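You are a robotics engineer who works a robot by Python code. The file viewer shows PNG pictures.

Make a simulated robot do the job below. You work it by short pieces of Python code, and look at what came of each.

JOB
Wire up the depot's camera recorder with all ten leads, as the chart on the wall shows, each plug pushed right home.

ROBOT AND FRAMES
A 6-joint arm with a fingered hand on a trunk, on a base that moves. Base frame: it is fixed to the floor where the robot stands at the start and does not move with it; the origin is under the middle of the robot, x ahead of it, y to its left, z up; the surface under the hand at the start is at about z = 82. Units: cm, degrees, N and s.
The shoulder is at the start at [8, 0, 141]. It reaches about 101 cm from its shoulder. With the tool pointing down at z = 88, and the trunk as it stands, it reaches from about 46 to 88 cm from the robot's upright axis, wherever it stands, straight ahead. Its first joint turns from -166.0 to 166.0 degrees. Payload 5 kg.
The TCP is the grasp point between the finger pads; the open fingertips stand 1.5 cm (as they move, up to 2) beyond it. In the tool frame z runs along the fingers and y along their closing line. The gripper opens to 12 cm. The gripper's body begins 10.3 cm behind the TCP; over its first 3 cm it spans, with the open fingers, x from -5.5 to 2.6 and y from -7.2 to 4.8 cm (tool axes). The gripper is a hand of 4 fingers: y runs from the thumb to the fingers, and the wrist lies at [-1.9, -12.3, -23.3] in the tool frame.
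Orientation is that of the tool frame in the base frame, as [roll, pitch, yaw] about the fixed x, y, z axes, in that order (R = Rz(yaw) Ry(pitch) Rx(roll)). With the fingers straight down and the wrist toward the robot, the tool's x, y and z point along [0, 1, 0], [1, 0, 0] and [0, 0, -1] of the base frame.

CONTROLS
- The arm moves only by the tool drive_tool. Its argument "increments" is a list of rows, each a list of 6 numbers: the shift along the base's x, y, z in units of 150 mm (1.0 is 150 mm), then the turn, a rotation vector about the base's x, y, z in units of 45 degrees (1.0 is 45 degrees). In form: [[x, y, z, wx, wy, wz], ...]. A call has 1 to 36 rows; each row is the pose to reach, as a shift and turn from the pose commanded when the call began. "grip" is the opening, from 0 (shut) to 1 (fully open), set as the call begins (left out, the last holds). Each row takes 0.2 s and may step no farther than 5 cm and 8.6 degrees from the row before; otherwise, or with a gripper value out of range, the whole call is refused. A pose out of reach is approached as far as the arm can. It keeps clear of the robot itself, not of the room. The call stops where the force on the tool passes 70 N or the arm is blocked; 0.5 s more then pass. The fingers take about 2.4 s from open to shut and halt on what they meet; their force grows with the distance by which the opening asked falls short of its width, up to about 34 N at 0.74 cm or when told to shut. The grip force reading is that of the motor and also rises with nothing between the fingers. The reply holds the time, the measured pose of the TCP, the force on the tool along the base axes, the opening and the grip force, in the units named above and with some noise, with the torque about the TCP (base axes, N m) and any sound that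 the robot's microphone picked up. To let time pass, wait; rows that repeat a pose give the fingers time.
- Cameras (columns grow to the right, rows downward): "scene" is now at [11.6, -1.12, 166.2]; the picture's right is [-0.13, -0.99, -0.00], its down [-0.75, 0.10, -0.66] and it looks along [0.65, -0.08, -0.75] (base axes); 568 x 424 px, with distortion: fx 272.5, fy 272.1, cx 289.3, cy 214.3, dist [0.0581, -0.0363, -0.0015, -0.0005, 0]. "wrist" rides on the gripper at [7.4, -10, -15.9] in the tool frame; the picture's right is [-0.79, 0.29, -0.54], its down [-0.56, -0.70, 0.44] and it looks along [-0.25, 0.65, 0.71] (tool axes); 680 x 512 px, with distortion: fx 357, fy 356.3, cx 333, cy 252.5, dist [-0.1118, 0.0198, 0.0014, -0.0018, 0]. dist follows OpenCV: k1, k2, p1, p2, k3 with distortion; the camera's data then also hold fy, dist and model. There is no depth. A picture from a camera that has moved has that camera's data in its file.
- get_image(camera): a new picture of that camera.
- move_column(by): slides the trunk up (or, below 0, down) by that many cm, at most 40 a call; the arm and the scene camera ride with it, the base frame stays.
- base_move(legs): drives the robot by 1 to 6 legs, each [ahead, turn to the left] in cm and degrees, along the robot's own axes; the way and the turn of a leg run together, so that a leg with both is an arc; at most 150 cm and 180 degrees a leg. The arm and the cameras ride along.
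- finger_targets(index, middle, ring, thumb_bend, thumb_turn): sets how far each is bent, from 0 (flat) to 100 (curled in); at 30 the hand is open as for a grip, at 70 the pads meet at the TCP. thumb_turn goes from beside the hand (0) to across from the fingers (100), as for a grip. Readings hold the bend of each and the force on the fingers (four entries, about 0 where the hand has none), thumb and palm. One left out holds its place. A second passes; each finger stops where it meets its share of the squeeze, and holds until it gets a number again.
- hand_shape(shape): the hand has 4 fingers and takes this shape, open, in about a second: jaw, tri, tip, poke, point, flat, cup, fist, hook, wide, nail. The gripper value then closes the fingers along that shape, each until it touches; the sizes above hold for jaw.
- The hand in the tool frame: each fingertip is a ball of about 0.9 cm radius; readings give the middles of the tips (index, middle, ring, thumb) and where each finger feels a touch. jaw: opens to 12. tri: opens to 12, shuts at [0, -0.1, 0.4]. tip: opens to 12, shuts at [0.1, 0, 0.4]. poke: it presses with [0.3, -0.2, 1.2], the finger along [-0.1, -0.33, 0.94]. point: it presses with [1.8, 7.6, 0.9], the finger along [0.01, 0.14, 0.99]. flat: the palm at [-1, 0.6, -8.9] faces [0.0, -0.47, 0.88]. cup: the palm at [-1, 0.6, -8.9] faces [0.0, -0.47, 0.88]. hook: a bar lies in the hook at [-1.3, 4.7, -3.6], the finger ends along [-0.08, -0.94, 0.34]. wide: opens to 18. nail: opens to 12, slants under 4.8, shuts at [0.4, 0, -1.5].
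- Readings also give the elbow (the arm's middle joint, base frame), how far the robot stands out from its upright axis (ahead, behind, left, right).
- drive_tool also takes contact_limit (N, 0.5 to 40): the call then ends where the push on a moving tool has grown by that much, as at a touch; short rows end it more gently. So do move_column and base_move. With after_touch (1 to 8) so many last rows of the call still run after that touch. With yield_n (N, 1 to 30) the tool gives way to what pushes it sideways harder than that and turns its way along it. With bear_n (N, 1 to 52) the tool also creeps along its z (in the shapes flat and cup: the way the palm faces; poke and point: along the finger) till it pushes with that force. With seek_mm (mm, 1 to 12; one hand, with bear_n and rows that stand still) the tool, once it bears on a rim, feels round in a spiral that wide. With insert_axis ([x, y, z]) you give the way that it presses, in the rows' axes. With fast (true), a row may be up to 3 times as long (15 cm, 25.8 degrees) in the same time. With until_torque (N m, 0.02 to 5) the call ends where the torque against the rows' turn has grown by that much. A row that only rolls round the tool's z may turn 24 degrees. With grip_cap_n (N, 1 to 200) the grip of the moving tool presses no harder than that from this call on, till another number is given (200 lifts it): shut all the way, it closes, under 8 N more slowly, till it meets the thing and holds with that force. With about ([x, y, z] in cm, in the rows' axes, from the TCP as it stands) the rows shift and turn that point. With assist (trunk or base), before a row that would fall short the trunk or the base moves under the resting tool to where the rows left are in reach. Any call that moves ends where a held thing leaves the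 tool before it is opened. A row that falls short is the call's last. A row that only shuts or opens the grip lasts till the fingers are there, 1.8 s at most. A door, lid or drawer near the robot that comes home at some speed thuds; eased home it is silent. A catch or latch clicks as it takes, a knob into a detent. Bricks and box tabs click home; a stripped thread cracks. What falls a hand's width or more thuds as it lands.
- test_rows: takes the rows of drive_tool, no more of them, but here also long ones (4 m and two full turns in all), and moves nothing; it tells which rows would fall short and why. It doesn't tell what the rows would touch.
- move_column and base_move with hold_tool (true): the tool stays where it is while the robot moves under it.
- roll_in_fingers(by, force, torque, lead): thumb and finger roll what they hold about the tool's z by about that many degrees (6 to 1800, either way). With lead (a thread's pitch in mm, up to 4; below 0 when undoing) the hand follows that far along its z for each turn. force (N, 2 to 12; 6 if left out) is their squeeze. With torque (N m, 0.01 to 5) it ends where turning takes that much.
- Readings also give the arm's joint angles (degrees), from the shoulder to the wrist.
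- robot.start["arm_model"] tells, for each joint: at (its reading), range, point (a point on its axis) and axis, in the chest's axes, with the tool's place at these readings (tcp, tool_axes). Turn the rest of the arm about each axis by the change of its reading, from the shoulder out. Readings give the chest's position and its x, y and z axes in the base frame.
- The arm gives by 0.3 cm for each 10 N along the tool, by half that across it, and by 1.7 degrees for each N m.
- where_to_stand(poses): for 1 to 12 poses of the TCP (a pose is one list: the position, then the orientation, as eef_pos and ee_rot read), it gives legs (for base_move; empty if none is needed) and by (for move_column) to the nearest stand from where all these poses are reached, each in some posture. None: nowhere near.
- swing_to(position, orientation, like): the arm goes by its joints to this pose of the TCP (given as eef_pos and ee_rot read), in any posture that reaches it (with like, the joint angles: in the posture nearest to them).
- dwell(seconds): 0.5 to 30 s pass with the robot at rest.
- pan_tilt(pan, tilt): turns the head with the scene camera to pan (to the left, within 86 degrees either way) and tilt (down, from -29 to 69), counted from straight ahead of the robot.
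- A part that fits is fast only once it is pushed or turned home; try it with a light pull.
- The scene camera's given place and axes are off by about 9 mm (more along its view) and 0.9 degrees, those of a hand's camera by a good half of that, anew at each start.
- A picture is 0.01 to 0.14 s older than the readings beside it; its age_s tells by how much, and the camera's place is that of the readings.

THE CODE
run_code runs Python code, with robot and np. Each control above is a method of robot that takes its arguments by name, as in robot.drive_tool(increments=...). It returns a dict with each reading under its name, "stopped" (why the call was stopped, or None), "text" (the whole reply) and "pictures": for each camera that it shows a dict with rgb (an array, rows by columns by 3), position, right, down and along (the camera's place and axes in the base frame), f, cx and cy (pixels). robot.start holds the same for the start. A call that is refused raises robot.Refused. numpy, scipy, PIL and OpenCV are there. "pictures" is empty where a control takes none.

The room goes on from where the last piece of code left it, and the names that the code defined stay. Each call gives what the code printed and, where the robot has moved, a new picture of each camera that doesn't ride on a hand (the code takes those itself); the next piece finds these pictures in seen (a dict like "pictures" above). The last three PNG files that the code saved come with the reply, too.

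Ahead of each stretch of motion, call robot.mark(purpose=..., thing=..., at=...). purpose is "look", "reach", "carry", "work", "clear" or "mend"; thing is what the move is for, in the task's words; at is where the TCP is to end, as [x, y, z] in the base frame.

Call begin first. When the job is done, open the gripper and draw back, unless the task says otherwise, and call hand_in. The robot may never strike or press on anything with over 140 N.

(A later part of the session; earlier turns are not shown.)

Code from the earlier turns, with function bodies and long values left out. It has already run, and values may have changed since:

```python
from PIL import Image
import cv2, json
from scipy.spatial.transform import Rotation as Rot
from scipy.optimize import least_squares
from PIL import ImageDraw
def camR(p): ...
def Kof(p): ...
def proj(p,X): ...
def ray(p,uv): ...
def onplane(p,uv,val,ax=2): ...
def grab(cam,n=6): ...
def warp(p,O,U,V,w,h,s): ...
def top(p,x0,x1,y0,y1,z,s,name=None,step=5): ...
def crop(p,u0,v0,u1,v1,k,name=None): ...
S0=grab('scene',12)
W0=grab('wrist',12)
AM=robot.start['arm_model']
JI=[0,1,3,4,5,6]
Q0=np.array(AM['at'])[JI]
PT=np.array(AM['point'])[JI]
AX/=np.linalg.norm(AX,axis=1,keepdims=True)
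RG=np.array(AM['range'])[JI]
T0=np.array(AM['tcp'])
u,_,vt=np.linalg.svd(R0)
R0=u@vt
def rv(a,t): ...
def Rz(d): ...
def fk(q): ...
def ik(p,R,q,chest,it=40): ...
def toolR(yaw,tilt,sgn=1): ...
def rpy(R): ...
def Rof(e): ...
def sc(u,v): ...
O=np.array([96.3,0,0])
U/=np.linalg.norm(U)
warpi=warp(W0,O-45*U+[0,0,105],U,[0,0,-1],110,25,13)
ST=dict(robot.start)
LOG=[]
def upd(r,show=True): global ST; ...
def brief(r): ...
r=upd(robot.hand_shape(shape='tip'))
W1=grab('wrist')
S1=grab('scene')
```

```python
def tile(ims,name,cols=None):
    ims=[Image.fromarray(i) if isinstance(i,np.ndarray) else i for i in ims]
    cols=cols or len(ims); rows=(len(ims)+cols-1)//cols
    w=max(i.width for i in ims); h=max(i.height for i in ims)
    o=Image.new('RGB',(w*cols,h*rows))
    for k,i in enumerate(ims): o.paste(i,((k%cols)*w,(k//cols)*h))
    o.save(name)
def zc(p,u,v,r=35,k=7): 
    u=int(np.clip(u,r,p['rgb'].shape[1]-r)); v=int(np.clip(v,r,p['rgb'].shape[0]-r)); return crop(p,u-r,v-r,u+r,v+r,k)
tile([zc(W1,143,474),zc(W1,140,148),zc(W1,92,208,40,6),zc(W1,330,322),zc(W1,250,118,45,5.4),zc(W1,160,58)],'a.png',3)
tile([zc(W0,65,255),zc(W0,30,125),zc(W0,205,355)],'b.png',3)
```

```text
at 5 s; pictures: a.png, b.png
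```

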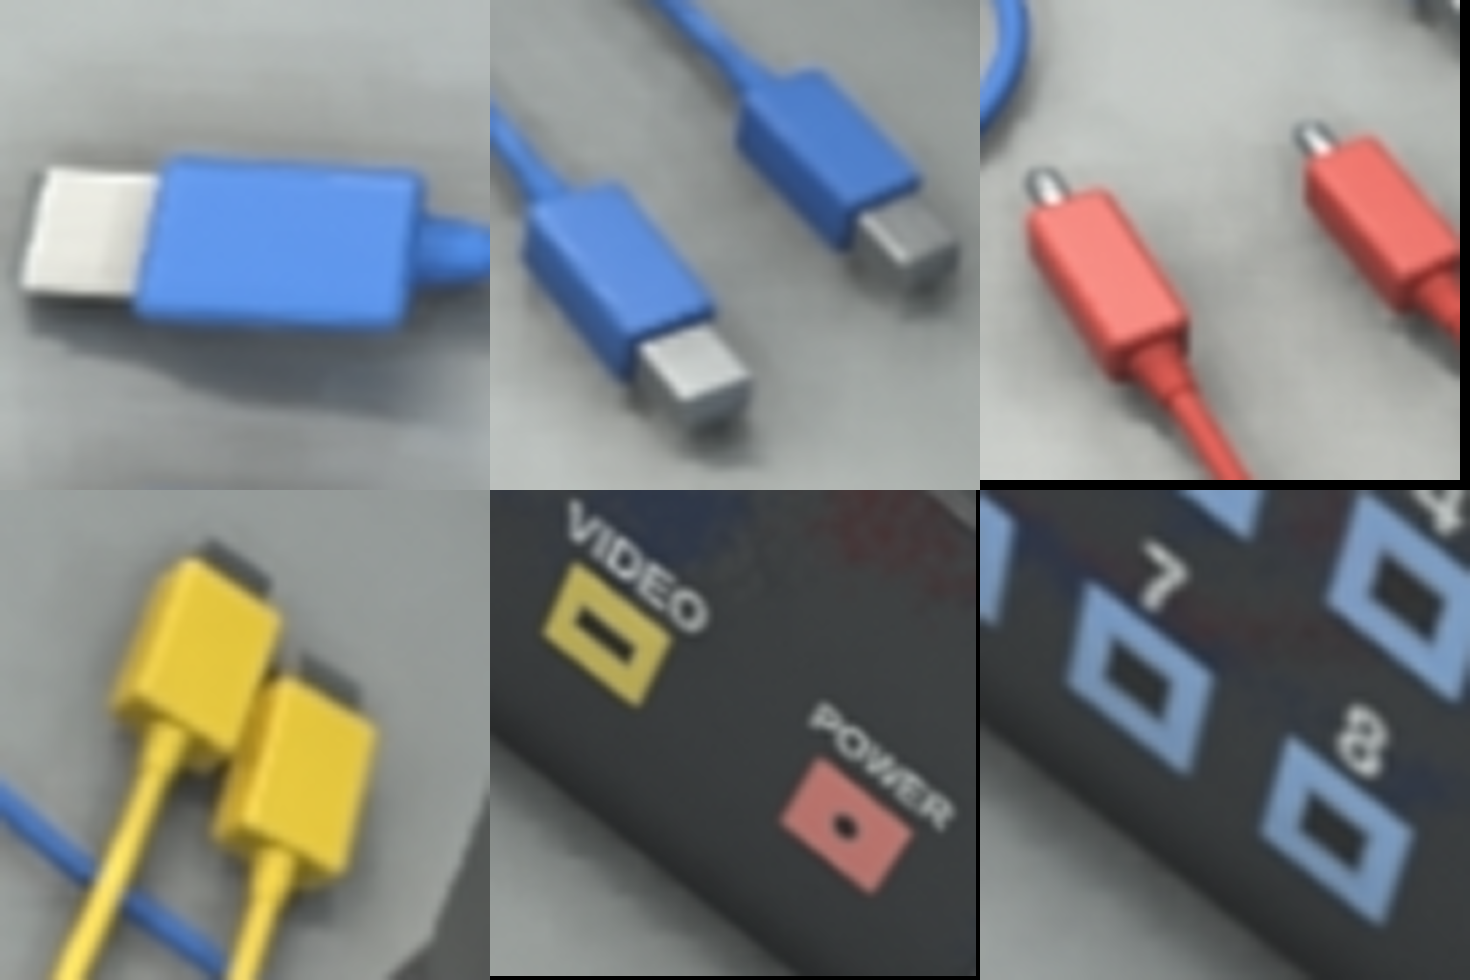

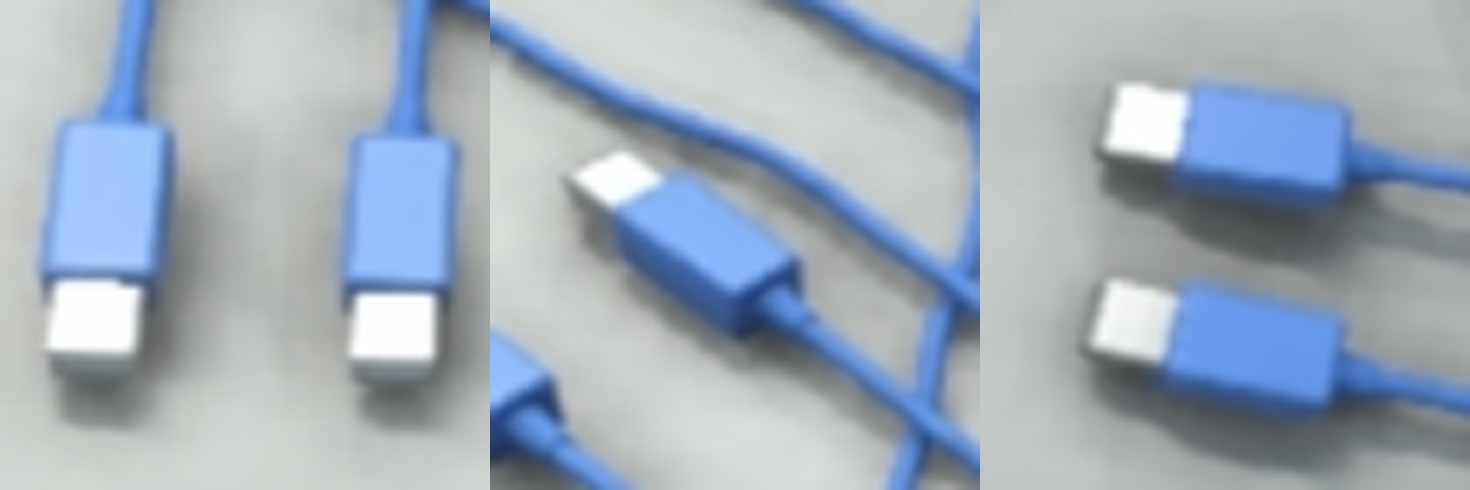

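```python
from scipy.spatial.transform import Slerp
from scipy.interpolate import PchipInterpolator
def cur(): return np.array(ST['eef_pos'],float),Rof(ST['ee_rot'])
def chest(dz=0):
    c=ST['chest position']; a=ST['chest axes'][0]; return np.array([c[0],c[1],c[2]+dz,np.degrees(np.arctan2(a[1],a[0]))])
def qnow(): return np.array(ST['joint angles'])[JI]
def ang(Ra,Rb): return np.degrees(np.linalg.norm(Rot.from_matrix(Rb@Ra.T).as_rotvec()))
def plan(wps,v=4.0,w=7.5,start=None,ease=True):
    p0,Ra=start or cur()
    P=[p0]+[np.array(a,float) for a,b in wps]; Rs=[Ra]
    for a,b in wps: Rs.append(Rs[-1] if b is None else b)
    L=[max(np.linalg.norm(P[i+1]-P[i])/v,ang(Rs[i],Rs[i+1])/w,1e-3) for i in range(len(wps))]
    s=np.r_[0,np.cumsum(L)]
    f=PchipInterpolator(s,np.array(P)) if len(P)>2 else (lambda t:P[0]+np.outer(np.atleast_1d(t)/s[-1],P[1]-P[0]))
    sl=Slerp(s,Rot.from_matrix(np.array(Rs)))
    ss=np.linspace(0,s[-1],400); pp=f(ss); rr=sl(ss)
    d=np.maximum(np.linalg.norm(np.diff(pp,axis=0),axis=1)/v,np.degrees((rr[1:]*rr[:-1].inv()).magnitude())/w); c=np.r_[0,np.cumsum(d+1e-9)]
    n=int(np.ceil(c[-1]))+(1 if ease and c[-1]>1.5 else 0); n=max(n,1)
    wt=np.ones(n)
    if ease and n>=3: wt[0]=wt[-1]=0.5
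    t=np.interp(np.cumsum(wt)/wt.sum()*c[-1],c,ss); t=np.clip(t,0,s[-1])
    return list(zip(f(t),sl(t).as_matrix()))
def check(path,ch=None,q=None,verbose=True):
    ch=chest() if ch is None else ch; q=qnow() if q is None else q
    worst=0;mm=999;ez=999;jump=0;Q=[]
    for p,R in path:
        q2,e,el,wr=ik(p,R,q,ch); jump=max(jump,np.abs(q2-q).max()); q=q2; Q.append(q)
        worst=max(worst,e)
        if el[0]>38: ez=min(ez,el[2])
    Q=np.array(Q)
    if verbose: print('check: n',len(path),'err %.2f'%worst,'elbow zmin %.1f'%ez,'jump %.0f'%jump,'qmin',Q.min(0).round(0),'qmax',Q.max(0).round(0),'end',q.round(0))
    return worst,ez,jump,q
def rows_of(path,start=None):
    p0,Ra=start or cur()
    return [list(np.r_[(p-p0)/15,np.degrees(Rot.from_matrix(R@Ra.T).as_rotvec())/45]) for p,R in path]
def go(wps,v=4.0,w=7.5,show=True,force=False,**kw):
    path=plan(wps,v,w); e,ez,j,q=check(path,verbose=show)
    if not force: assert e<0.3 and ez>91 and j<45,('path bad',e,ez,j)
    st=cur()
    while path:
        part=path[:36]; path=path[36:]
        r=upd(robot.drive_tool(increments=[[float(x) for x in row] for row in rows_of(part,st)],**kw),show)
        st=part[-1]
        if r['stopped']: break
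    return r
PICS=[]
def snap(n=4,cam='wrist'):
    p=grab(cam,n); p['tool']=cur(); p['tips']=np.array(ST['fingertips']); p['t']=ST['time_s']; p['cam']=cam; PICS.append(p); return p
def mount(p,tool):
    return tool[1].T@(p['position']-tool[0]), tool[1].T@camR(p)
W0['tool']=(np.array(robot.start['eef_pos']),Rof(robot.start['ee_rot'])); W0['tips']=np.array(robot.start['fingertips'])
W1['tool']=cur(); W1['tips']=np.array(ST['fingertips']); W0['cam']=W1['cam']='wrist'; PICS+= [W0,W1]
robot.mark(purpose='reach',thing='red power lead, near plug',at=[86,32,83])
go([([72,-3,99],toolR(90,14))],grip=0.3); W2=snap()
go([([79,19,96],toolR(89,25))]); W3=snap()
for p in PICS: m=mount(p,p['tool']); print(m[0],Rot.from_matrix(m[1]).as_euler('xyz',degrees=True))
print(ST['fingertips'],ST['bend'])
crop(W2,0,0,680,512,2,'a.png'); crop(W3,0,0,680,512,2,'b.png')
```

```text
check: n 8 err 0.27 elbow zmin 94.6 jump 4 qmin [  16.   18.  121.   22. -115.  -22.] qmax [  40.   26.  129.   26. -112.    4.] end [  16.   18.  129.   22. -112.    4.]
t 7.4 pos [72.05, -3.12, 99.03] rot [-180.0, -13.8, 89.9] F [0.7, 0.5, 0.3] T [-0.01, 0.01, 0.02] w 3.54 gf 0.1 ff [0.1, 0.0, 0.0, 0.0, 0.1, 0.0] q [15.9, 18.6, 0.0, 128.8, 22.0, -111.7, 3.6] STOP: None
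    joints allow a turn about the tool's z of : [20.0, -50.0]
check: n 7 err 0.00 elbow zmin 94.4 jump 5 qmin [ -10.   18.  115.   13. -110.    5.] qmax [ 14.  20. 128.  21. -93.  25.] end [-10.  20. 115.  13. -93.  25.]
t 9.2 pos [78.75, 19.0, 96.03] rot [-179.8, -25.0, 89.4] F [-0.8, 0.5, -0.7] T [0.03, -0.01, -0.01] w 3.54 gf 0.0 ff [0.0, 0.1, 0.0, 0.0, 0.0, 0.0] q [-9.9, 19.7, 0.0, 115.5, 13.0, -93.2, 24.6] STOP: None
    joints allow a turn about the tool's z of : [40.0, -110.0]
[  7.368 -10.087 -15.96 ] [ 31.831  32.916 160.004]
[  7.225 -10.013 -15.823] [ 31.893  32.883 159.689]
[  7.257 -10.106 -15.702] [ 31.793  32.707 159.958]
[  7.269 -10.005 -15.752] [ 31.818  32.794 159.85 ]
[[0.06, 2.62, 0.51], [-1.03, -0.46, -5.66], [-3.28, -0.79, -6.49], [0.01, -2.74, 0.43]] [58.0, 93.0, 95.0, 59.0, 100.0]
at 9 s; pictures: scene, a.png, b.png
```

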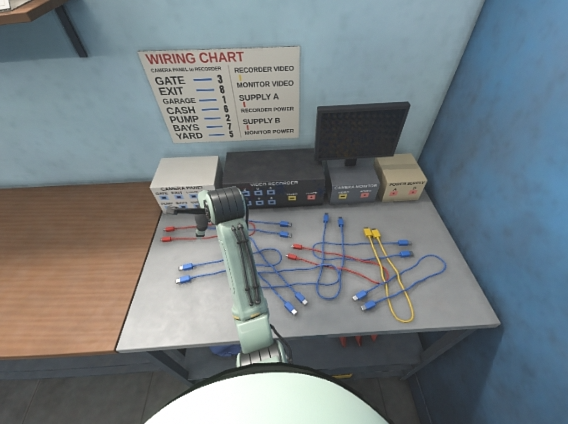

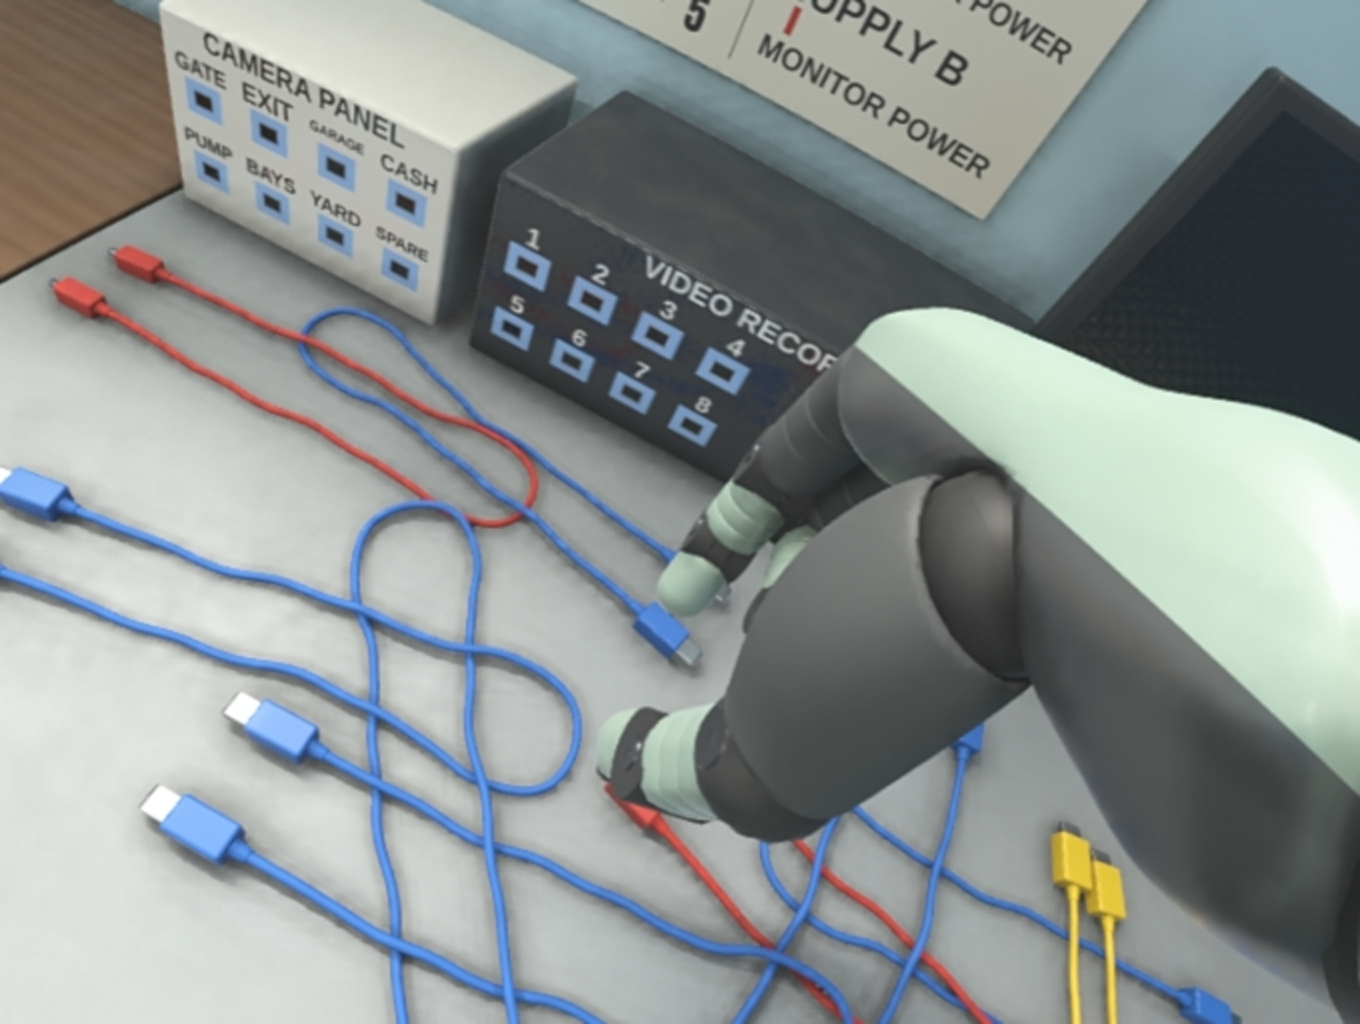

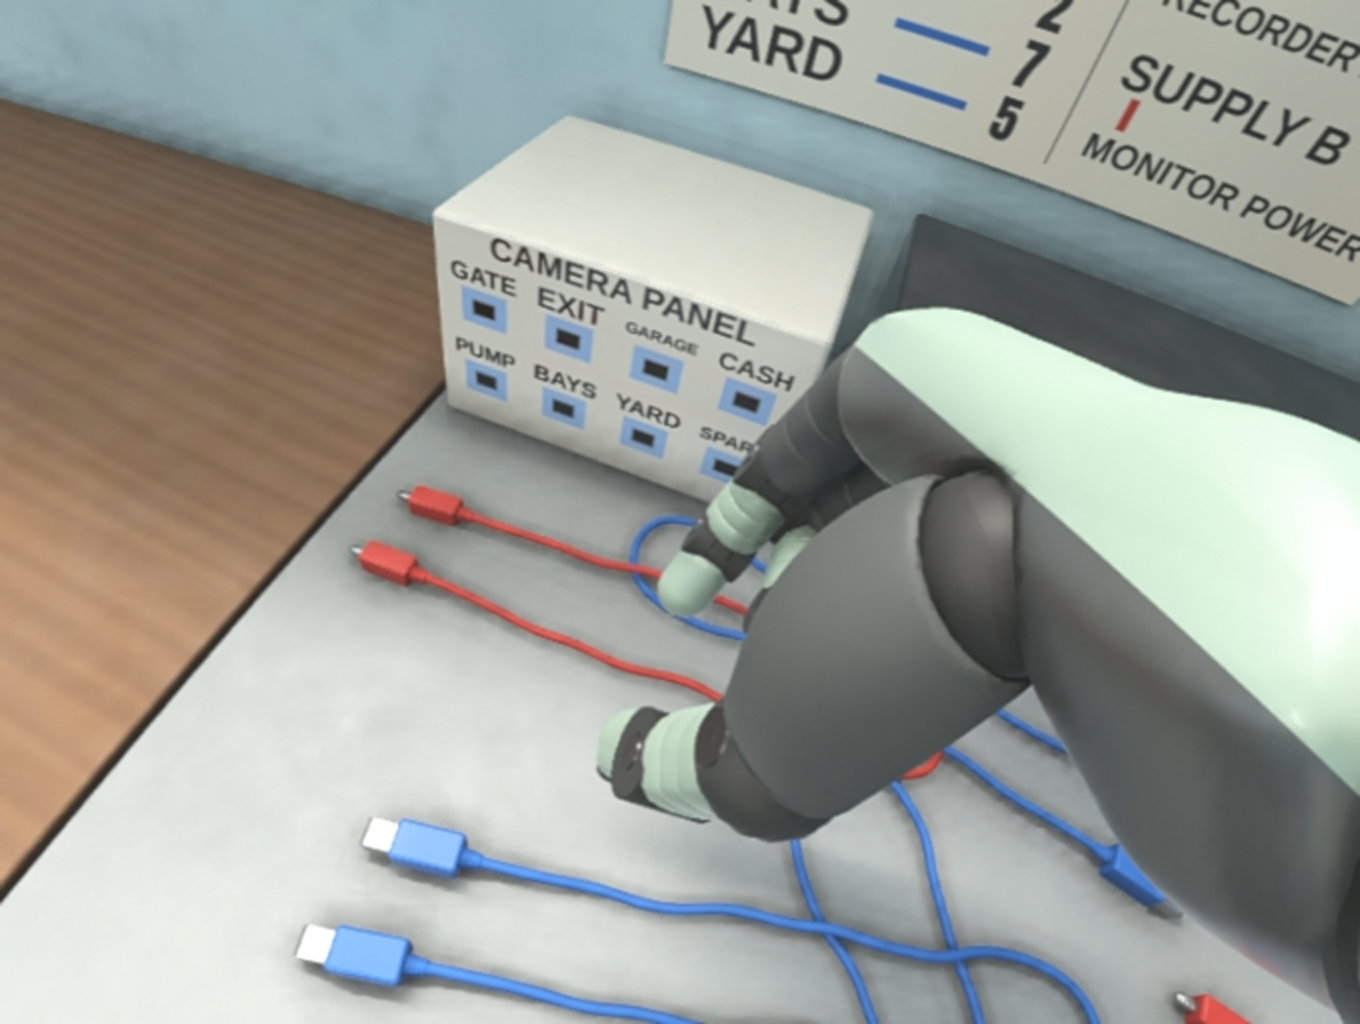

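```python
DEV={'P':[97.4,26.3,-2.7],'R':[96.1,4.0,-2.7],'M':[94.6,-32.4,-2.7],'S':[93.9,-51,-2.7]}
SOCK={}
for i,n in enumerate(['GATE','EXIT','GARAGE','CASH']): SOCK[n]=['P',7.5-5*i,89.9,'b']
for i,n in enumerate(['PUMP','BAYS','YARD','SPARE']): SOCK[n]=['P',7.5-5*i,84.9,'b']
for i in range(8): SOCK[str(i+1)]=['R',6.6-4.4*(i%4),89.9 if i<4 else 84.9,'b']
SOCK['RV']=['R',-13.85,86.2,'y'];SOCK['RP']=['R',-20.85,86.2,'r'];SOCK['MV']=['M',4,85.6,'y'];SOCK['MP']=['M',-4,85.6,'r'];SOCK['A']=['S',3.6,85.6,'r'];SOCK['B']=['S',-3.6,85.6,'r']
def sock(n,dev=None,S=None):
    d,y,z,c=(S or SOCK)[n]; x0,y0,a=(dev or DEV)[d]; R=Rz(a); return np.array([x0,y0,z])+R[:,1]*y,R
def chroma(im,c):
    im=im.astype(np.float32); r,g,b=im[...,0],im[...,1],im[...,2]
    return {'b':b-r,'r':r-g,'y':(r+g)/2-b}[c]
CAL={'wrist':np.zeros(6),'scene':np.zeros(6)}
def cc(p,cal=None,extra=None):
    c=(cal or CAL)[p['cam']].copy()
    if extra is not None: c=c+extra
    R=camR(p); q=dict(p); q['position']=p['position']+R@c[:3]; R=R@Rot.from_rotvec(np.radians(c[3:])).as_matrix()
    q['right'],q['down'],q['along']=R.T; return q
def findsock(p,n,ret=False,rng=1.2):
    q=cc(p); c,R=sock(n); col=SOCK[n][3]
    uv=proj(q,c)
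    if (c-q['position'])@q['along']<3 or not(12<uv[0]<p['rgb'].shape[1]-12 and 12<uv[1]<p['rgb'].shape[0]-12): return None
    U=-R[:,1];V=np.array([0,0,-1.]); s=16; hw=1.9+rng
    im=warp(q,c-hw*U-hw*V,U,V,2*hw,2*hw,s); g=chroma(im,col)
    xx=np.arange(g.shape[0])/s-hw
    def model(a):
        sg=abs(a[4])+.02; sh=abs(a[5])+.02
        from scipy.special import erf
        bx=lambda x,w,s_:(erf((x+w/2)/s_)-erf((x-w/2)/s_))/2
        hw_,hh={'b':(1.4,1.0),'y':(1.65,.7),'r':(.65,.65)}[col]
        return np.outer(bx(xx-a[1],a[3],sh),bx(xx-a[0],a[2],sg)),np.outer(bx(xx-a[1],hh,sh),bx(xx-a[0],hw_,sg))
    A,B=model([0,0,2.7,2.3,.15,.15]); T=(A-B).astype(np.float32); k=int(rng*s); T=T[k:-k,k:-k]
    m=cv2.matchTemplate(g,T,cv2.TM_CCOEFF_NORMED); j,i=np.unravel_index(m.argmax(),m.shape); a0=np.array([(i-k)/s,(j-k)/s,2.7,2.3,.15,.15])
    if m.max()<0.6: return None
    msk=np.outer(abs(xx-a0[1])<1.8,abs(xx-a0[0])<2.0)
    def res(a):
        A,B=model(a); M=np.c_[A[msk],B[msk],np.ones(msk.sum())]; co=np.linalg.lstsq(M,g[msk],rcond=None)[0]; res.co=co; return M@co-g[msk]
    o=least_squares(res,a0,diff_step=None,x_scale=.1); a=o.x; rel=np.std(o.fun)/abs(res.co[0])
    X=c+a[0]*U+a[1]*V
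    return dict(uv=proj(q,X),a=a,rel=rel,X=X)
S0['cam']=S1['cam']='scene'; S2=snap(8,'scene'); PICS+=[S0,S1]
OBS=[]
def addobs(p,names=None,show=True,thr=0.09):
    out=[]
    for n in names or SOCK:
        f=findsock(p,n)
        if f and f['rel']<thr and abs(f['a'][2]-2.75)<.35 and abs(f['a'][3]-2.3)<.35:
            OBS[:]=[o for o in OBS if not(o[0] is p and o[1]==n)]; OBS.append((p,n,f['uv'])); out.append('%s(%.2f %.2f|%.2f %.2f|%.2f)'%(n,*f['a'][:4],f['rel']))
    if show: print(p['cam'],' '.join(out))
for p in PICS: addobs(p)
```

```text
wrist 2(0.11 -0.23|2.64 2.28|0.04) 3(0.04 -0.21|2.68 2.35|0.04) 4(-0.02 -0.21|2.75 2.29|0.03) 5(0.19 -0.30|2.77 2.20|0.04) 6(0.13 -0.27|2.76 2.18|0.05) 7(0.02 -0.27|2.79 2.27|0.06) 8(-0.01 -0.27|2.70 2.26|0.05) RV(0.07 -0.39|2.75 2.25|0.03) RP(0.01 -0.37|2.77 2.31|0.01) MV(-0.08 -0.27|2.73 2.22|0.02) MP(-0.14 -0.23|2.53 2.24|0.05)
wrist 3(0.13 -0.28|2.63 2.28|0.07) 4(0.06 -0.29|2.69 2.26|0.05) 6(0.21 -0.36|2.76 2.20|0.07) 7(0.11 -0.36|2.70 2.26|0.06) 8(0.05 -0.33|2.68 2.23|0.05) RV(0.09 -0.47|2.71 2.23|0.02) RP(0.01 -0.46|2.73 2.28|0.02) MV(-0.10 -0.35|2.73 2.22|0.02)
wrist GATE(0.08 -0.15|2.59 2.14|0.03) EXIT(-0.02 -0.11|2.62 2.16|0.03) GARAGE(-0.12 -0.07|2.63 2.17|0.03) CASH(-0.21 -0.04|2.63 2.18|0.03) PUMP(0.05 -0.19|2.60 2.14|0.03) BAYS(-0.05 -0.15|2.63 2.16|0.03) YARD(-0.14 -0.10|2.64 2.17|0.03) SPARE(-0.22 -0.05|2.65 2.18|0.03) 1(-0.06 -0.16|2.67 2.26|0.05) 2(-0.11 -0.14|2.70 2.29|0.05) 3(-0.16 -0.11|2.74 2.23|0.05) 4(-0.20 -0.08|2.73 2.25|0.07) 5(-0.08 -0.21|2.76 2.22|0.05) 6(-0.13 -0.21|2.70 2.29|0.07) 7(-0.19 -0.14|2.70 2.23|0.04) 8(-0.21 -0.09|2.73 2.24|0.03)
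wrist GATE(-0.28 -0.42|2.63 2.15|0.02) EXIT(-0.37 -0.40|2.66 2.16|0.03) GARAGE(-0.46 -0.36|2.67 2.17|0.02) CASH(-0.53 -0.33|2.66 2.17|0.03) PUMP(-0.29 -0.50|2.62 2.15|0.03) BAYS(-0.37 -0.47|2.64 2.15|0.03) YARD(-0.46 -0.43|2.65 2.16|0.03)
scene GATE(1.03 -0.55|2.59 2.08|0.02) EXIT(0.92 -0.63|2.62 2.00|0.03) 3(0.91 -0.72|2.66 2.24|0.04) 4(0.87 -0.66|2.74 2.01|0.04) 7(0.87 -0.70|2.67 2.18|0.02) 8(0.87 -0.66|2.76 2.32|0.03) RV(1.04 -0.88|2.73 2.11|0.03) RP(1.04 -0.73|2.77 2.27|0.02) MV(1.17 -0.56|2.79 2.26|0.03) MP(1.30 -0.56|2.81 2.29|0.02) A(1.18 -0.31|2.60 2.09|0.02) B(1.18 -0.34|2.69 2.07|0.04)
scene GATE(1.23 -0.50|2.65 2.03|0.02) EXIT(1.18 -0.61|2.76 2.09|0.02) GARAGE(1.03 -0.45|2.51 2.13|0.02) CASH(1.00 -0.33|2.61 2.25|0.01) PUMP(1.21 -0.50|2.49 2.05|0.02) BAYS(1.17 -0.47|2.51 2.14|0.02) YARD(1.15 -0.46|2.65 2.32|0.02) SPARE(1.08 -0.44|2.74 2.18|0.02) 1(1.12 -0.50|2.85 2.01|0.02) 2(1.11 -0.50|2.67 2.17|0.02) 3(1.17 -0.74|2.77 2.18|0.03) 4(1.14 -0.65|2.80 2.24|0.04) 5(1.23 -0.72|2.71 2.25|0.02) 6(1.23 -0.84|2.87 2.01|0.03) 7(1.13 -0.70|2.70 2.16|0.02) 8(1.18 -0.60|2.57 2.27|0.01) RV(1.21 -0.78|2.61 2.22|0.01) RP(1.25 -0.71|2.68 2.35|0.02) MV(1.37 -0.64|2.67 2.37|0.02) MP(1.49 -0.51|2.66 2.32|0.02) A(1.32 -0.35|2.83 2.15|0.03) B(1.30 -0.36|2.80 2.11|0.03)
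scene GATE(1.02 -0.56|2.56 2.05|0.03) EXIT(0.91 -0.62|2.65 2.00|0.03) GARAGE(0.81 -0.54|2.65 2.01|0.02) CASH(0.77 -0.51|2.66 2.06|0.02) PUMP(1.08 -0.61|2.47 2.02|0.02) BAYS(0.97 -0.61|2.63 2.17|0.03) YARD(0.90 -0.54|2.66 2.24|0.02) SPARE(0.81 -0.45|2.70 2.21|0.02) 2(0.84 -0.66|2.60 2.31|0.03) 3(0.90 -0.71|2.71 2.25|0.04) 4(0.84 -0.66|2.84 2.06|0.03) 5(0.93 -0.85|2.72 2.14|0.02) 6(0.89 -0.89|2.74 2.21|0.03) 7(0.86 -0.72|2.77 2.22|0.02) 8(0.86 -0.65|2.75 2.26|0.03) RV(1.01 -0.89|2.76 2.16|0.03) RP(1.03 -0.73|2.74 2.26|0.02) MV(1.15 -0.57|2.79 2.27|0.03)
at 9 s; pictures: none, as the robot has not moved
```

```python
LAY=dict(sp=5.0,sr=4.4,zt=89.9,zb=84.9,rv=-13.85,rp=-20.85,zr=86.2,m=4,zm=85.6,s=3.6,zs=85.6,ztp=89.9,zbp=84.9)
def mksock(L):
    S={}
    for i,n in enumerate(['GATE','EXIT','GARAGE','CASH']): S[n]=['P',L['sp']*(1.5-i),L['ztp'],'b']
    for i,n in enumerate(['PUMP','BAYS','YARD','SPARE']): S[n]=['P',L['sp']*(1.5-i),L['zbp'],'b']
    for i in range(8): S[str(i+1)]=['R',L['sr']*(1.5-i%4),L['zt'] if i<4 else L['zb'],'b']
    S['RV']=['R',L['rv'],L['zr'],'y'];S['RP']=['R',L['rp'],L['zr'],'r'];S['MV']=['M',L['m'],L['zm'],'y'];S['MP']=['M',-L['m'],L['zm'],'r'];S['A']=['S',L['s'],L['zs'],'r'];S['B']=['S',-L['s'],L['zs'],'r']
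    return S
EXTRA=[]   # functions (cal,dev,S)->residuals
def bundle(sp=0.03,sa=0.04,show=True,apply=True):
    global SOCK
    pics=[]
    for o in OBS:
        if not any(o[0] is p for p in pics): pics.append(o[0])
    ks=list(LAY); ds=list(DEV)
    x0=np.r_[CAL['wrist'],CAL['scene'],np.ravel([DEV[d] for d in ds]),[LAY[k] for k in ks],np.zeros(6*len(pics))]
    grp=[[(o[1],o[2]) for o in OBS if o[0] is p] for p in pics]; n0=24+len(ks)
    def unpack(x): return {'wrist':x[:6],'scene':x[6:12]},{d:list(x[12+3*i:15+3*i]) for i,d in enumerate(ds)},dict(zip(ks,x[24:n0]))
    def res(x,det=False):
        cal,dev,L=unpack(x); S=mksock(L); r=[]; W={n:sock(n,dev,S)[0] for n in S}; rr=[]
        for i,p in enumerate(pics):
            e=x[n0+6*i:n0+6*i+6]; q=cc(p,cal,e)
            d=(proj(q,np.array([W[n] for n,_ in grp[i]]))-np.array([u for _,u in grp[i]])).ravel(); rr.append(np.sqrt((d**2).mean()))
            r+=[d/(0.15 if p['cam']=='wrist' else 0.2),e[:3]/sp,e[3:]/sa]
        r+=[x[:3]/.35,x[3:6]/.35,x[6:9]/.6,x[9:12]/.6]
        a=np.array([dev[d][2] for d in ds]); r.append((a-a[:2].mean())/.3)
        n=Rz(a[:2].mean())[:,0]; dd=np.array([n[:2]@dev[d][:2] for d in ds]); r.append((dd[2:]-dd[1])/.3)
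        r.append([(L['zm']-L['zs'])/.1])
        for f in EXTRA: r.append(f(cal,dev,S))
        return rr if det else np.concatenate(r)
    o=least_squares(res,x0,loss='soft_l1',f_scale=2.,max_nfev=30); cal,dev,L=unpack(o.x)
    sd=np.sqrt(np.diag(np.linalg.inv(o.jac.T@o.jac)))
    if apply:
        CAL.update({k:v.copy() for k,v in cal.items()}); DEV.update(dev); LAY.update(L); SOCK=mksock(LAY)
    if show:
        print('cost',o.cost,'n',len(o.fun),'rms',np.round(res(o.x,True),2)); print(cal,'\nsd',sd[:12]); print({d:np.round(v,2).tolist() for d,v in dev.items()},'sd',sd[12:24]); print({k:round(float(v),2) for k,v in L.items()})
        print('pic dev',np.abs(o.x[n0:].reshape(-1,6)).max(0))
bundle(); 
for p in PICS: addobs(p,show=False)
bundle(); bundle(0.003,0.004,apply=False)
# fingertips against the picture
def draw(p,polys,u0,v0,u1,v1,k,cols=None):
    im=crop(p,u0,v0,u1,v1,k); d=ImageDraw.Draw(im); q=cc(p)
    for i,P in enumerate(polys):
        uv=(proj(q,np.array(P))-[u0,v0]+.5)*k-.5
        d.line([tuple(a) for a in uv],fill=(cols[i] if cols else (0,255,0)),width=1)
    return im
def ball(p,c,r=.9):
    v=c-cc(p)['position']; v/=np.linalg.norm(v); a=np.cross(v,[0.3,0.2,1]); a/=np.linalg.norm(a); b=np.cross(v,a); t=np.linspace(0,2*np.pi,40)
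    return c+r*(np.outer(np.cos(t),a)+np.outer(np.sin(t),b))
ms=[mount(p,p['tool']) for p in PICS if p['cam']=='wrist']
MP=np.mean([m[0] for m in ms],0); MR=Rot.from_matrix(np.array([m[1] for m in ms])).mean().as_matrix()
def toolof(p):
    R=camR(p)@MR.T; return p['position']-R@MP,R
t,R=toolof(W3)
draw(W3,[ball(W3,t+R@W3['tips'][i]) for i in (0,3)],270,250,420,430,6).save('a.png')
```

```text
cost 32.915552273942225 n 249 rms [0.08 0.08 0.06 0.03 0.08 0.12 0.11]
{'wrist': array([ 0.206, -0.064, -0.243,  0.214,  0.022, -0.023]), 'scene': array([ 0.386, -0.032,  0.317,  0.021, -0.871,  0.013])} 
sd [0.254 0.277 0.302 0.124 0.078 0.09  0.35  0.399 0.257 0.206 0.169 0.095]
{'P': [97.81, 26.63, -3.17], 'R': [96.57, 4.19, -3.05], 'M': [94.46, -32.19, -3.14], 'S': [93.52, -50.27, -3.06]} sd [0.356 0.256 0.15  0.353 0.244 0.153 0.384 0.267 0.268 0.396 0.316 0.318]
{'sp': 4.99, 'sr': 4.4, 'zt': 90.3, 'zb': 85.31, 'rv': -13.99, 'rp': -20.98, 'zr': 86.81, 'm': 3.96, 'zm': 86.47, 's': 3.51, 'zs': 86.45, 'ztp': 90.29, 'zbp': 85.3}
pic dev [0.008 0.086 0.007 0.11  0.017 0.041]
cost 33.14278297842995 n 251 rms [0.12 0.08 0.08 0.06 0.04 0.08 0.11]
{'wrist': array([ 0.206, -0.067, -0.248,  0.214,  0.023, -0.022]), 'scene': array([ 0.402, -0.032,  0.325,  0.022, -0.881,  0.013])} 
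sd [0.254 0.278 0.302 0.124 0.078 0.09  0.35  0.398 0.257 0.205 0.169 0.095]
{'P': [97.81, 26.63, -3.17], 'R': [96.56, 4.19, -3.05], 'M': [94.45, -32.19, -3.14], 'S': [93.51, -50.26, -3.06]} sd [0.357 0.256 0.15  0.353 0.244 0.153 0.385 0.267 0.268 0.396 0.316 0.318]
{'sp': 4.99, 'sr': 4.4, 'zt': 90.3, 'zb': 85.32, 'rv': -13.99, 'rp': -20.98, 'zr': 86.82, 'm': 3.96, 'zm': 86.48, 's': 3.51, 'zs': 86.46, 'ztp': 90.29, 'zbp': 85.3}
pic dev [0.008 0.085 0.008 0.11  0.017 0.041]
cost 126.96211001898524 n 251 rms [0.13 0.12 0.12 0.14 0.12 0.1  0.13]
{'wrist': array([ 0.136, -0.496, -0.852,  0.136,  0.136,  0.123]), 'scene': array([ 0.372, -0.165,  0.045,  0.121, -0.971,  0.162])} 
sd [0.19  0.314 0.357 0.045 0.05  0.073 0.212 0.317 0.289 0.084 0.079 0.081]
{'P': [97.71, 26.73, -3.43], 'R': [96.22, 4.31, -3.2], 'M': [94.02, -31.82, -3.35], 'S': [93.01, -49.74, -3.26]} sd [0.419 0.186 0.132 0.431 0.187 0.15  0.453 0.218 0.26  0.463 0.271 0.312]
{'sp': 4.99, 'sr': 4.37, 'zt': 91.12, 'zb': 86.18, 'rv': -13.89, 'rp': -20.83, 'zr': 87.68, 'm': 3.95, 'zm': 87.34, 's': 3.48, 'zs': 87.32, 'ztp': 91.01, 'zbp': 86.02}
pic dev [0.003 0.016 0.001 0.139 0.004 0.003]
at 9 s; pictures: a.png
```

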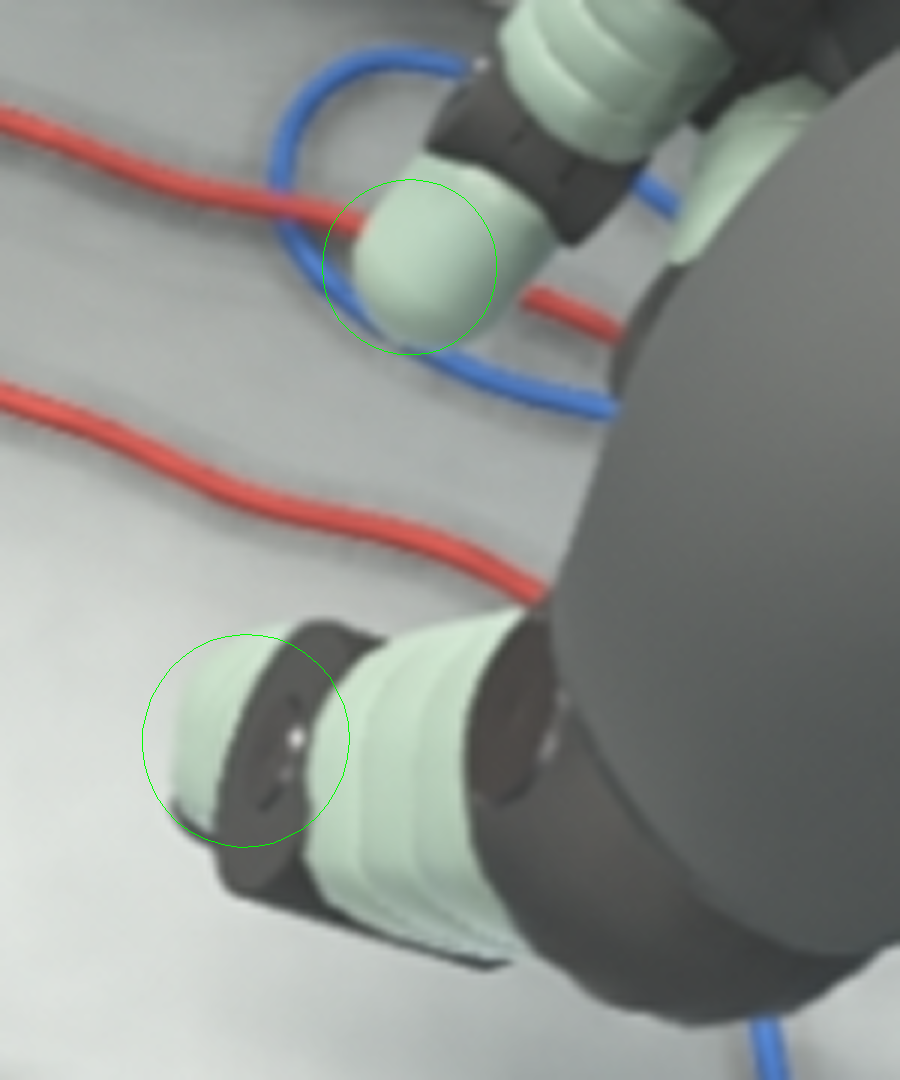

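```python
from scipy.special import ndtr
def tipres(cal,dev,S):
    t,R=toolof(W3); q=cc(W3,cal); return ((proj(q,t+W3['tips'][[0,3]]@R.T)-[[343.25,293.75],[315.6,372.1]])/1.5).ravel()
EXTRA[:]=[tipres]; bundle(0.05,0.06)
DIM={'b':[2.7,1.5,1.3,1.3,1.17,.8],'r':[2.5,1.3,1.3,.9,.5,.5],'y':[2.6,2.1,1.1,.9,1.4,.45]}
def prism(x0,x1,sec0,sec1=None):
    sec1=sec0 if sec1 is None else sec1; n=len(sec0)
    V=np.r_[np.c_[np.full(n,x0),sec0],np.c_[np.full(n,x1),sec1]]
    F=[list(range(n))[::-1],list(range(n,2*n))]+[[i,(i+1)%n,n+(i+1)%n,n+i] for i in range(n)]
    return V,F
def rect(w,h): return np.array([[w,h],[-w,h],[-w,-h],[w,-h]])/2
def circ(r,n=8): a=(np.arange(n)+.5)*2*np.pi/n; return r*1.03*np.c_[np.cos(a),np.sin(a)]
def parts(k,D=None):
    L,W,H,l,w,h=DIM[k] if D is None else D
    return [prism(-L/2-1.6,-L/2,circ(.2,6),circ(.36,6)),prism(-L/2,L/2,rect(W,H)),prism(L/2,L/2+l,circ(w/2,6) if k=='r' else rect(w,h))]
def polymask(uv,px,sg):
    e=np.roll(uv,-1,0)-uv; a=(uv[:,0]*np.roll(uv[:,1],-1)-uv[:,1]*np.roll(uv[:,0],-1)).sum()
    n=np.c_[-e[:,1],e[:,0]]*np.sign(a)/(np.linalg.norm(e,axis=1,keepdims=True)+1e-9)
    d=px@n.T-(uv*n).sum(1)
    return d
def hull(uv): return uv[cv2.convexHull(uv.astype(np.float32),returnPoints=False).ravel()]
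def render(q,k,t,R,px,sgs,D=None):
    ps=parts(k,D); cl=R.T@(q['position']-t); L=(DIM[k] if D is None else D)[0]
    order=[0,1,2] if cl[0]>L/2 else ([2,1,0] if cl[0]<-L/2 else [0,2,1])
    out=[[] for s in sgs]
    for i in order:
        V,F=ps[i]; uv=proj(q,t+V@R.T); ds=polymask(hull(uv),px,0); df=[]
        if i==1 or (i==2 and k!='r'):
            for f in F:
                n=np.cross(V[f[1]]-V[f[0]],V[f[2]]-V[f[1]]); df.append(polymask(uv[f],px,0) if n@(cl-V[f[0]])>0 else None)
        for o,sg in zip(out,sgs):
            sil=ndtr(ds.min(1)/sg)
            for j in range(len(o)): o[j]=o[j]*(1-sil)
            if df:
                m=[np.zeros(len(px)) if d is None else ndtr(d/sg).prod(1) for d in df]; s=np.sum(m,0)+1e-6; o+=[x/s*sil for x in m]
            else: o.append(sil)
    return [np.array(o).T for o in out]
def capmask(q,a,b,r,px):
    m=np.zeros(len(px),bool)
    for s in np.linspace(0,1,12):
        c=a+(b-a)*s; z=np.linalg.norm(c-q['position']); m|=np.linalg.norm(px-proj(q,c),axis=1)<r/z*q['f']*1.02+1
    return m
def region(p,k,t,R,D=None,pad=4,occ=None):
    q=cc(p); ps=parts(k,D); L=(DIM[k] if D is None else D)[0]
    uv=proj(q,t+np.r_[ps[1][0],ps[2][0]]@R.T); h,w=p['rgb'].shape[:2]
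    u0,v0=np.maximum(np.floor(uv.min(0)-pad-1),0).astype(int); u1,v1=np.minimum(np.ceil(uv.max(0)+pad+1),[w-1,h-1]).astype(int)
    if u1<=u0 or v1<=v0: return None
    px=np.stack(np.meshgrid(np.arange(u0,u1+1),np.arange(v0,v1+1)),-1).reshape(-1,2).astype(float)
    m=polymask(hull(uv),px,0).min(1)>-pad
    if occ is not None: m&=~occ(q,px)
    px=px[m]; ycc=cv2.cvtColor(p['rgb'],cv2.COLOR_RGB2YCrCb).astype(float)[px[:,1].astype(int),px[:,0].astype(int)]
    c=(px-px.mean(0))/20; return dict(q=q,px=px,ycc=ycc,B=np.c_[np.ones(len(c)),c],w=np.ones(len(c)))
SG=(0.85,1.25)
def imres(g,k,t,R,D=None,wy=0.35):
    My,Mc=render(g['q'],k,t,R,g['px'],SG,D); out=[]
    for M,ch,wt in ((My,[0],wy),(Mc,[1,2],1.)):
        bg=(1-M.sum(1))[:,None]; A=np.c_[M,bg*g['B']]; w=g['w'][:,None]
        Aw=A*w; co=np.linalg.solve(Aw.T@Aw+0.02*np.eye(A.shape[1]),Aw.T@((g['ycc'][:,ch]-128)*w)); e=(A@co-(g['ycc'][:,ch]-128))
        if ch==[0]: e=e*(1-0.6*bg)
        out.append(e*wt)
    return np.concatenate(out,1)
def wire(k,t,R):
    P=[]
    for V,F in parts(k)[1:]:
        for f in F: P.append(t+V[f+[f[0]]]@R.T)
    return P
def viswire(p,k,t,R):
    P=[]; cl=R.T@(cc(p)['position']-t)
    for V,F in parts(k)[1:]:
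        for f in F:
            if np.cross(V[f[1]]-V[f[0]],V[f[2]]-V[f[1]])@(cl-V[f[0]])>0: P.append(t+V[f+[f[0]]]@R.T)
    return P
def showplug(p,k,t,R,size=420,extra=[],r=None):
    q=cc(p); u,v=proj(q,t+R[:,0]*.5); r=r or int(3.2*q['f']/np.linalg.norm(t-q['position']))+4; h,w=p['rgb'].shape[:2]
    u=int(np.clip(u,r,w-r)); v=int(np.clip(v,r,h-r)); return draw(p,viswire(p,k,t,R)+extra,u-r,v-r,u+r,v+r,size/(2*r))
ZT=82.2
def fitdims(k,items,free_z=True):
    x=np.r_[DIM[k],ZT,np.ravel([i[1] for i in items])]
    for it in range(4):
        G=[[region(p,k,np.r_[x[7+3*j:9+3*j],x[6]+x[2]/2],Rz(x[9+3*j]),x[:6],pad=7 if it<2 else 4) for p in i[0]] for j,i in enumerate(items)]
        def res(x):
            r=[(x[:6]-DIM[k])*20]
            for j,gs in enumerate(G):
                for g in gs: r.append(imres(g,k,np.r_[x[7+3*j:9+3*j],x[6]+x[2]/2],Rz(x[9+3*j]),x[:6]).ravel()/4)
            return np.concatenate(r)
        x=least_squares(res,x,loss='soft_l1',x_scale=np.r_[np.full(7,.1),np.tile([.1,.1,2],len(items))],diff_step=1e-5,max_nfev=12).x
    return x
def at(p,u,v,z=83.1): return onplane(cc(p),[u/2,v/2],z)[0][:2]
itb=[([W2,W3],[*at(W3,430,848),88]),([W3],[*at(W3,368,955),88]),([W0,W2],[*at(W2,282,730),87]),([W2],[*at(W2,200,828),87]),([W0,W1],[*at(W1,246,305),-108]),([W0,W1],[*at(W1,296,948),108])]
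itr=[([W2,W3],[*at(W3,388,562),87]),([W2,W3],[*at(W3,434,505),87]),([W0,W1],[*at(W1,146,428),65]),([W0,W1],[*at(W1,238,410),72])]
ity=[([W0,W1,W2],[*at(W1,646,620),-2]),([W0,W1,W2],[*at(W1,676,654),-2])]
ims=[]; FD={}
for k,it in (('b',itb),('r',itr)):
    x=fitdims(k,it); print(k,x); FD[k]=x; DIM[k]=list(x[:6])
    for j,i in enumerate(it): ims.append(showplug(i[0][-1],k,np.r_[x[7+3*j:9+3*j],x[6]+x[2]/2],Rz(x[9+3*j]),300))
tile(ims,'a.png',5)
```

```text
cost 28.557827243848415 n 255 rms [0.12 0.08 0.07 0.06 0.03 0.08 0.1 ]
{'wrist': array([-0.07 , -0.007, -0.234,  0.277,  0.023,  0.013]), 'scene': array([ 0.162,  0.041,  0.323, -0.023, -0.871,  0.023])} 
sd [0.066 0.096 0.251 0.124 0.087 0.09  0.333 0.395 0.199 0.222 0.179 0.099]
{'P': [97.71, 26.86, -3.2], 'R': [96.52, 4.43, -3.08], 'M': [94.43, -31.99, -3.16], 'S': [93.49, -50.07, -3.09]} sd [0.221 0.105 0.146 0.217 0.088 0.147 0.278 0.135 0.268 0.297 0.202 0.315]
{'sp': 4.99, 'sr': 4.4, 'zt': 90.17, 'zb': 85.18, 'rv': -14.01, 'rp': -21.0, 'zr': 86.67, 'm': 3.96, 'zm': 86.29, 's': 3.51, 'zs': 86.28, 'ztp': 90.2, 'zbp': 85.22}
pic dev [0.016 0.103 0.019 0.094 0.026 0.076]
b [   2.645    1.537    1.082    1.185    1.143    0.333   81.882   74.398   25.741   96.381   70.156   26.031   99.365   69.781    8.923   87.379   64.973
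    9.38    85.892   83.032   -5.253 -109.545   58.609  -24.793  110.215]
r [ 2.653  1.241  1.03   0.134  0.705  0.5   81.492 86.331 34.33  88.349 90.749 33.998 92.357 74.008 -6.735 65.846 77.652 -8.987 71.369]
at 9 s; pictures: a.png
```

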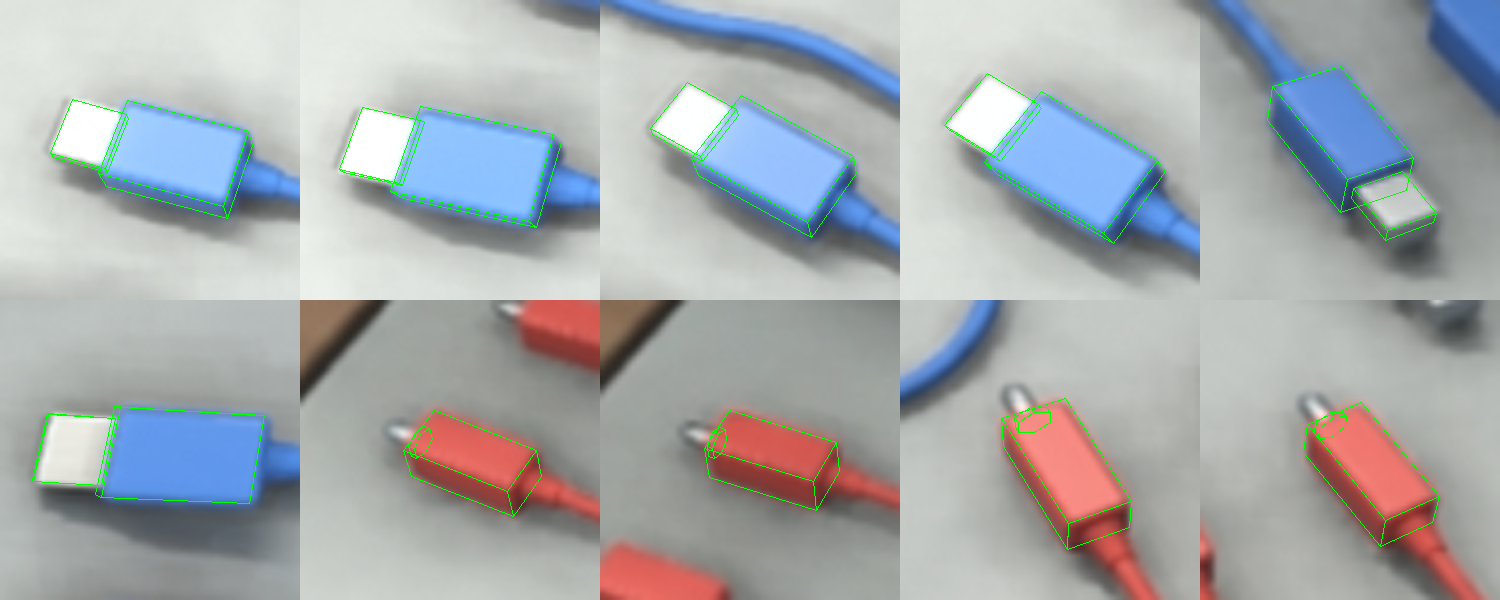

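```python
DIM={'b':[2.62,1.55,1.25,1.2,1.17,.8],'r':[2.6,1.22,1.22,.95,.55,.55],'y':[2.6,2.1,1.1,.9,1.4,.45]}; ZT=82.1
W3b=snap(); print(W3['position'],W3b['position'],W3['along'],W3b['along'],W3['age_s'])
for p in (W3,W3b): print([findsock(p,n)['uv'].round(2) for n in ('GATE','CASH')])
def fitlying(k,pics,x0,dz=True,side=False):
    D=list(DIM[k]); H=D[1] if side else D[2]
    Rs=rv([1,0,0],np.pi/2) if side else np.eye(3)
    def pose(x): return np.r_[x[:2],ZT+H/2+x[3]],Rz(x[2])@Rot.from_euler('yx',x[4:6],degrees=True).as_matrix()@Rs
    x=np.r_[x0,0,0,0]
    for pad in (9,6,4):
        G=[g for g in (region(p,k,*pose(x),pad=pad,occ=fingerocc(p)) for p in pics) if g is not None and len(g['px'])>30]
        def res(x): return np.concatenate([imres(g,k,*pose(x)).ravel()/4 for g in G]+[x[3:]/[.02,.5,.5]])
        o=least_squares(res,x,loss='soft_l1',x_scale=[.1,.1,2,.1,2,2],diff_step=None,max_nfev=12); x=o.x
    return x,pose(x),o.cost/len(o.fun)
def fingerocc(p):
    if p['cam']!='wrist' or 'tips' not in p: return None
    t,R=toolof(p); T=p['tips']
    def occ(q,px):
        a=t+R@T[3]; m=capmask(q,a,a+R@np.array([0.1,-1.6,-3.0]),1.05,px)
        return m
    return occ
GOFF=np.array([0.04,0,0.47])
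def grasp_pose(t,yaw,tilt=24,back=0.3,clear=0.0,sgn=1):
    R=toolR(yaw,tilt,sgn); G=np.r_[t[:2]-back*Rz(yaw)[:2,0],ZT+0.9+clear]; return G-R@GOFF,R
x,(t,R),c=fitlying('r',[W3],[86.0,34.0,88]); print(x,c)
gp,gR=grasp_pose(t,x[2])
go([(gp+[0,0,2.0]-2.5*gR[:,2],gR)],grip=0.21)
H=snap(); print(toolof(H)[0],ST['fingertips'])
x,(t,R),c=fitlying('r',[H],x[:3]); print(x,c); x2=fitlying('r',[H,W3],x[:3])[0]; print(x2)
crop(H,0,0,680,512,1.6,'a.png'); showplug(H,'r',t,R,600).save('b.png')
```

```text
[ 68.8   19.02 113.41] [ 68.8   19.02 113.41] [ 0.652  0.069 -0.755] [ 0.652  0.069 -0.755] 0.041
[array([241.64, 154.58]), array([372.81, 200.65])]
[array([241.64, 154.58]), array([372.8 , 200.66])]
[85.995 33.997 90.015 -0.02  -2.032 -6.262] 0.0974881326389854
check: n 6 err 0.00 elbow zmin 95.0 jump 7 qmin [-23.  20.  87.   4. -91.  25.] qmax [-12.  28. 114.  12. -72.  31.] end [-23.  28.  87.   4. -72.  31.]
t 10.9 pos [86.2, 32.63, 87.76] rot [179.9, -24.1, 89.9] F [1.1, 0.0, -0.4] T [-0.03, 0.02, -0.02] w 2.5 gf 0.1 ff [0.0, 0.1, 0.1, 0.0, 0.1, 0.0] q [-22.9, 27.9, 0.0, 86.2, 4.1, -71.1, 31.3] STOP: None
    joints allow a turn about the tool's z of : [100.0, -100.0]
[86.146 32.589 87.722] [[0.12, 2.21, 0.54], [-1.08, -0.44, -5.48], [-3.28, -0.79, -6.49], [-0.05, -2.26, 0.31]]
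[86.116 34.053 87.161 -0.022  3.061 -5.315] 0.2016849979440292
[86.214 34.136 88.534 -0.309 -2.8   -5.582]
at 11 s; pictures: scene, a.png, b.png
```

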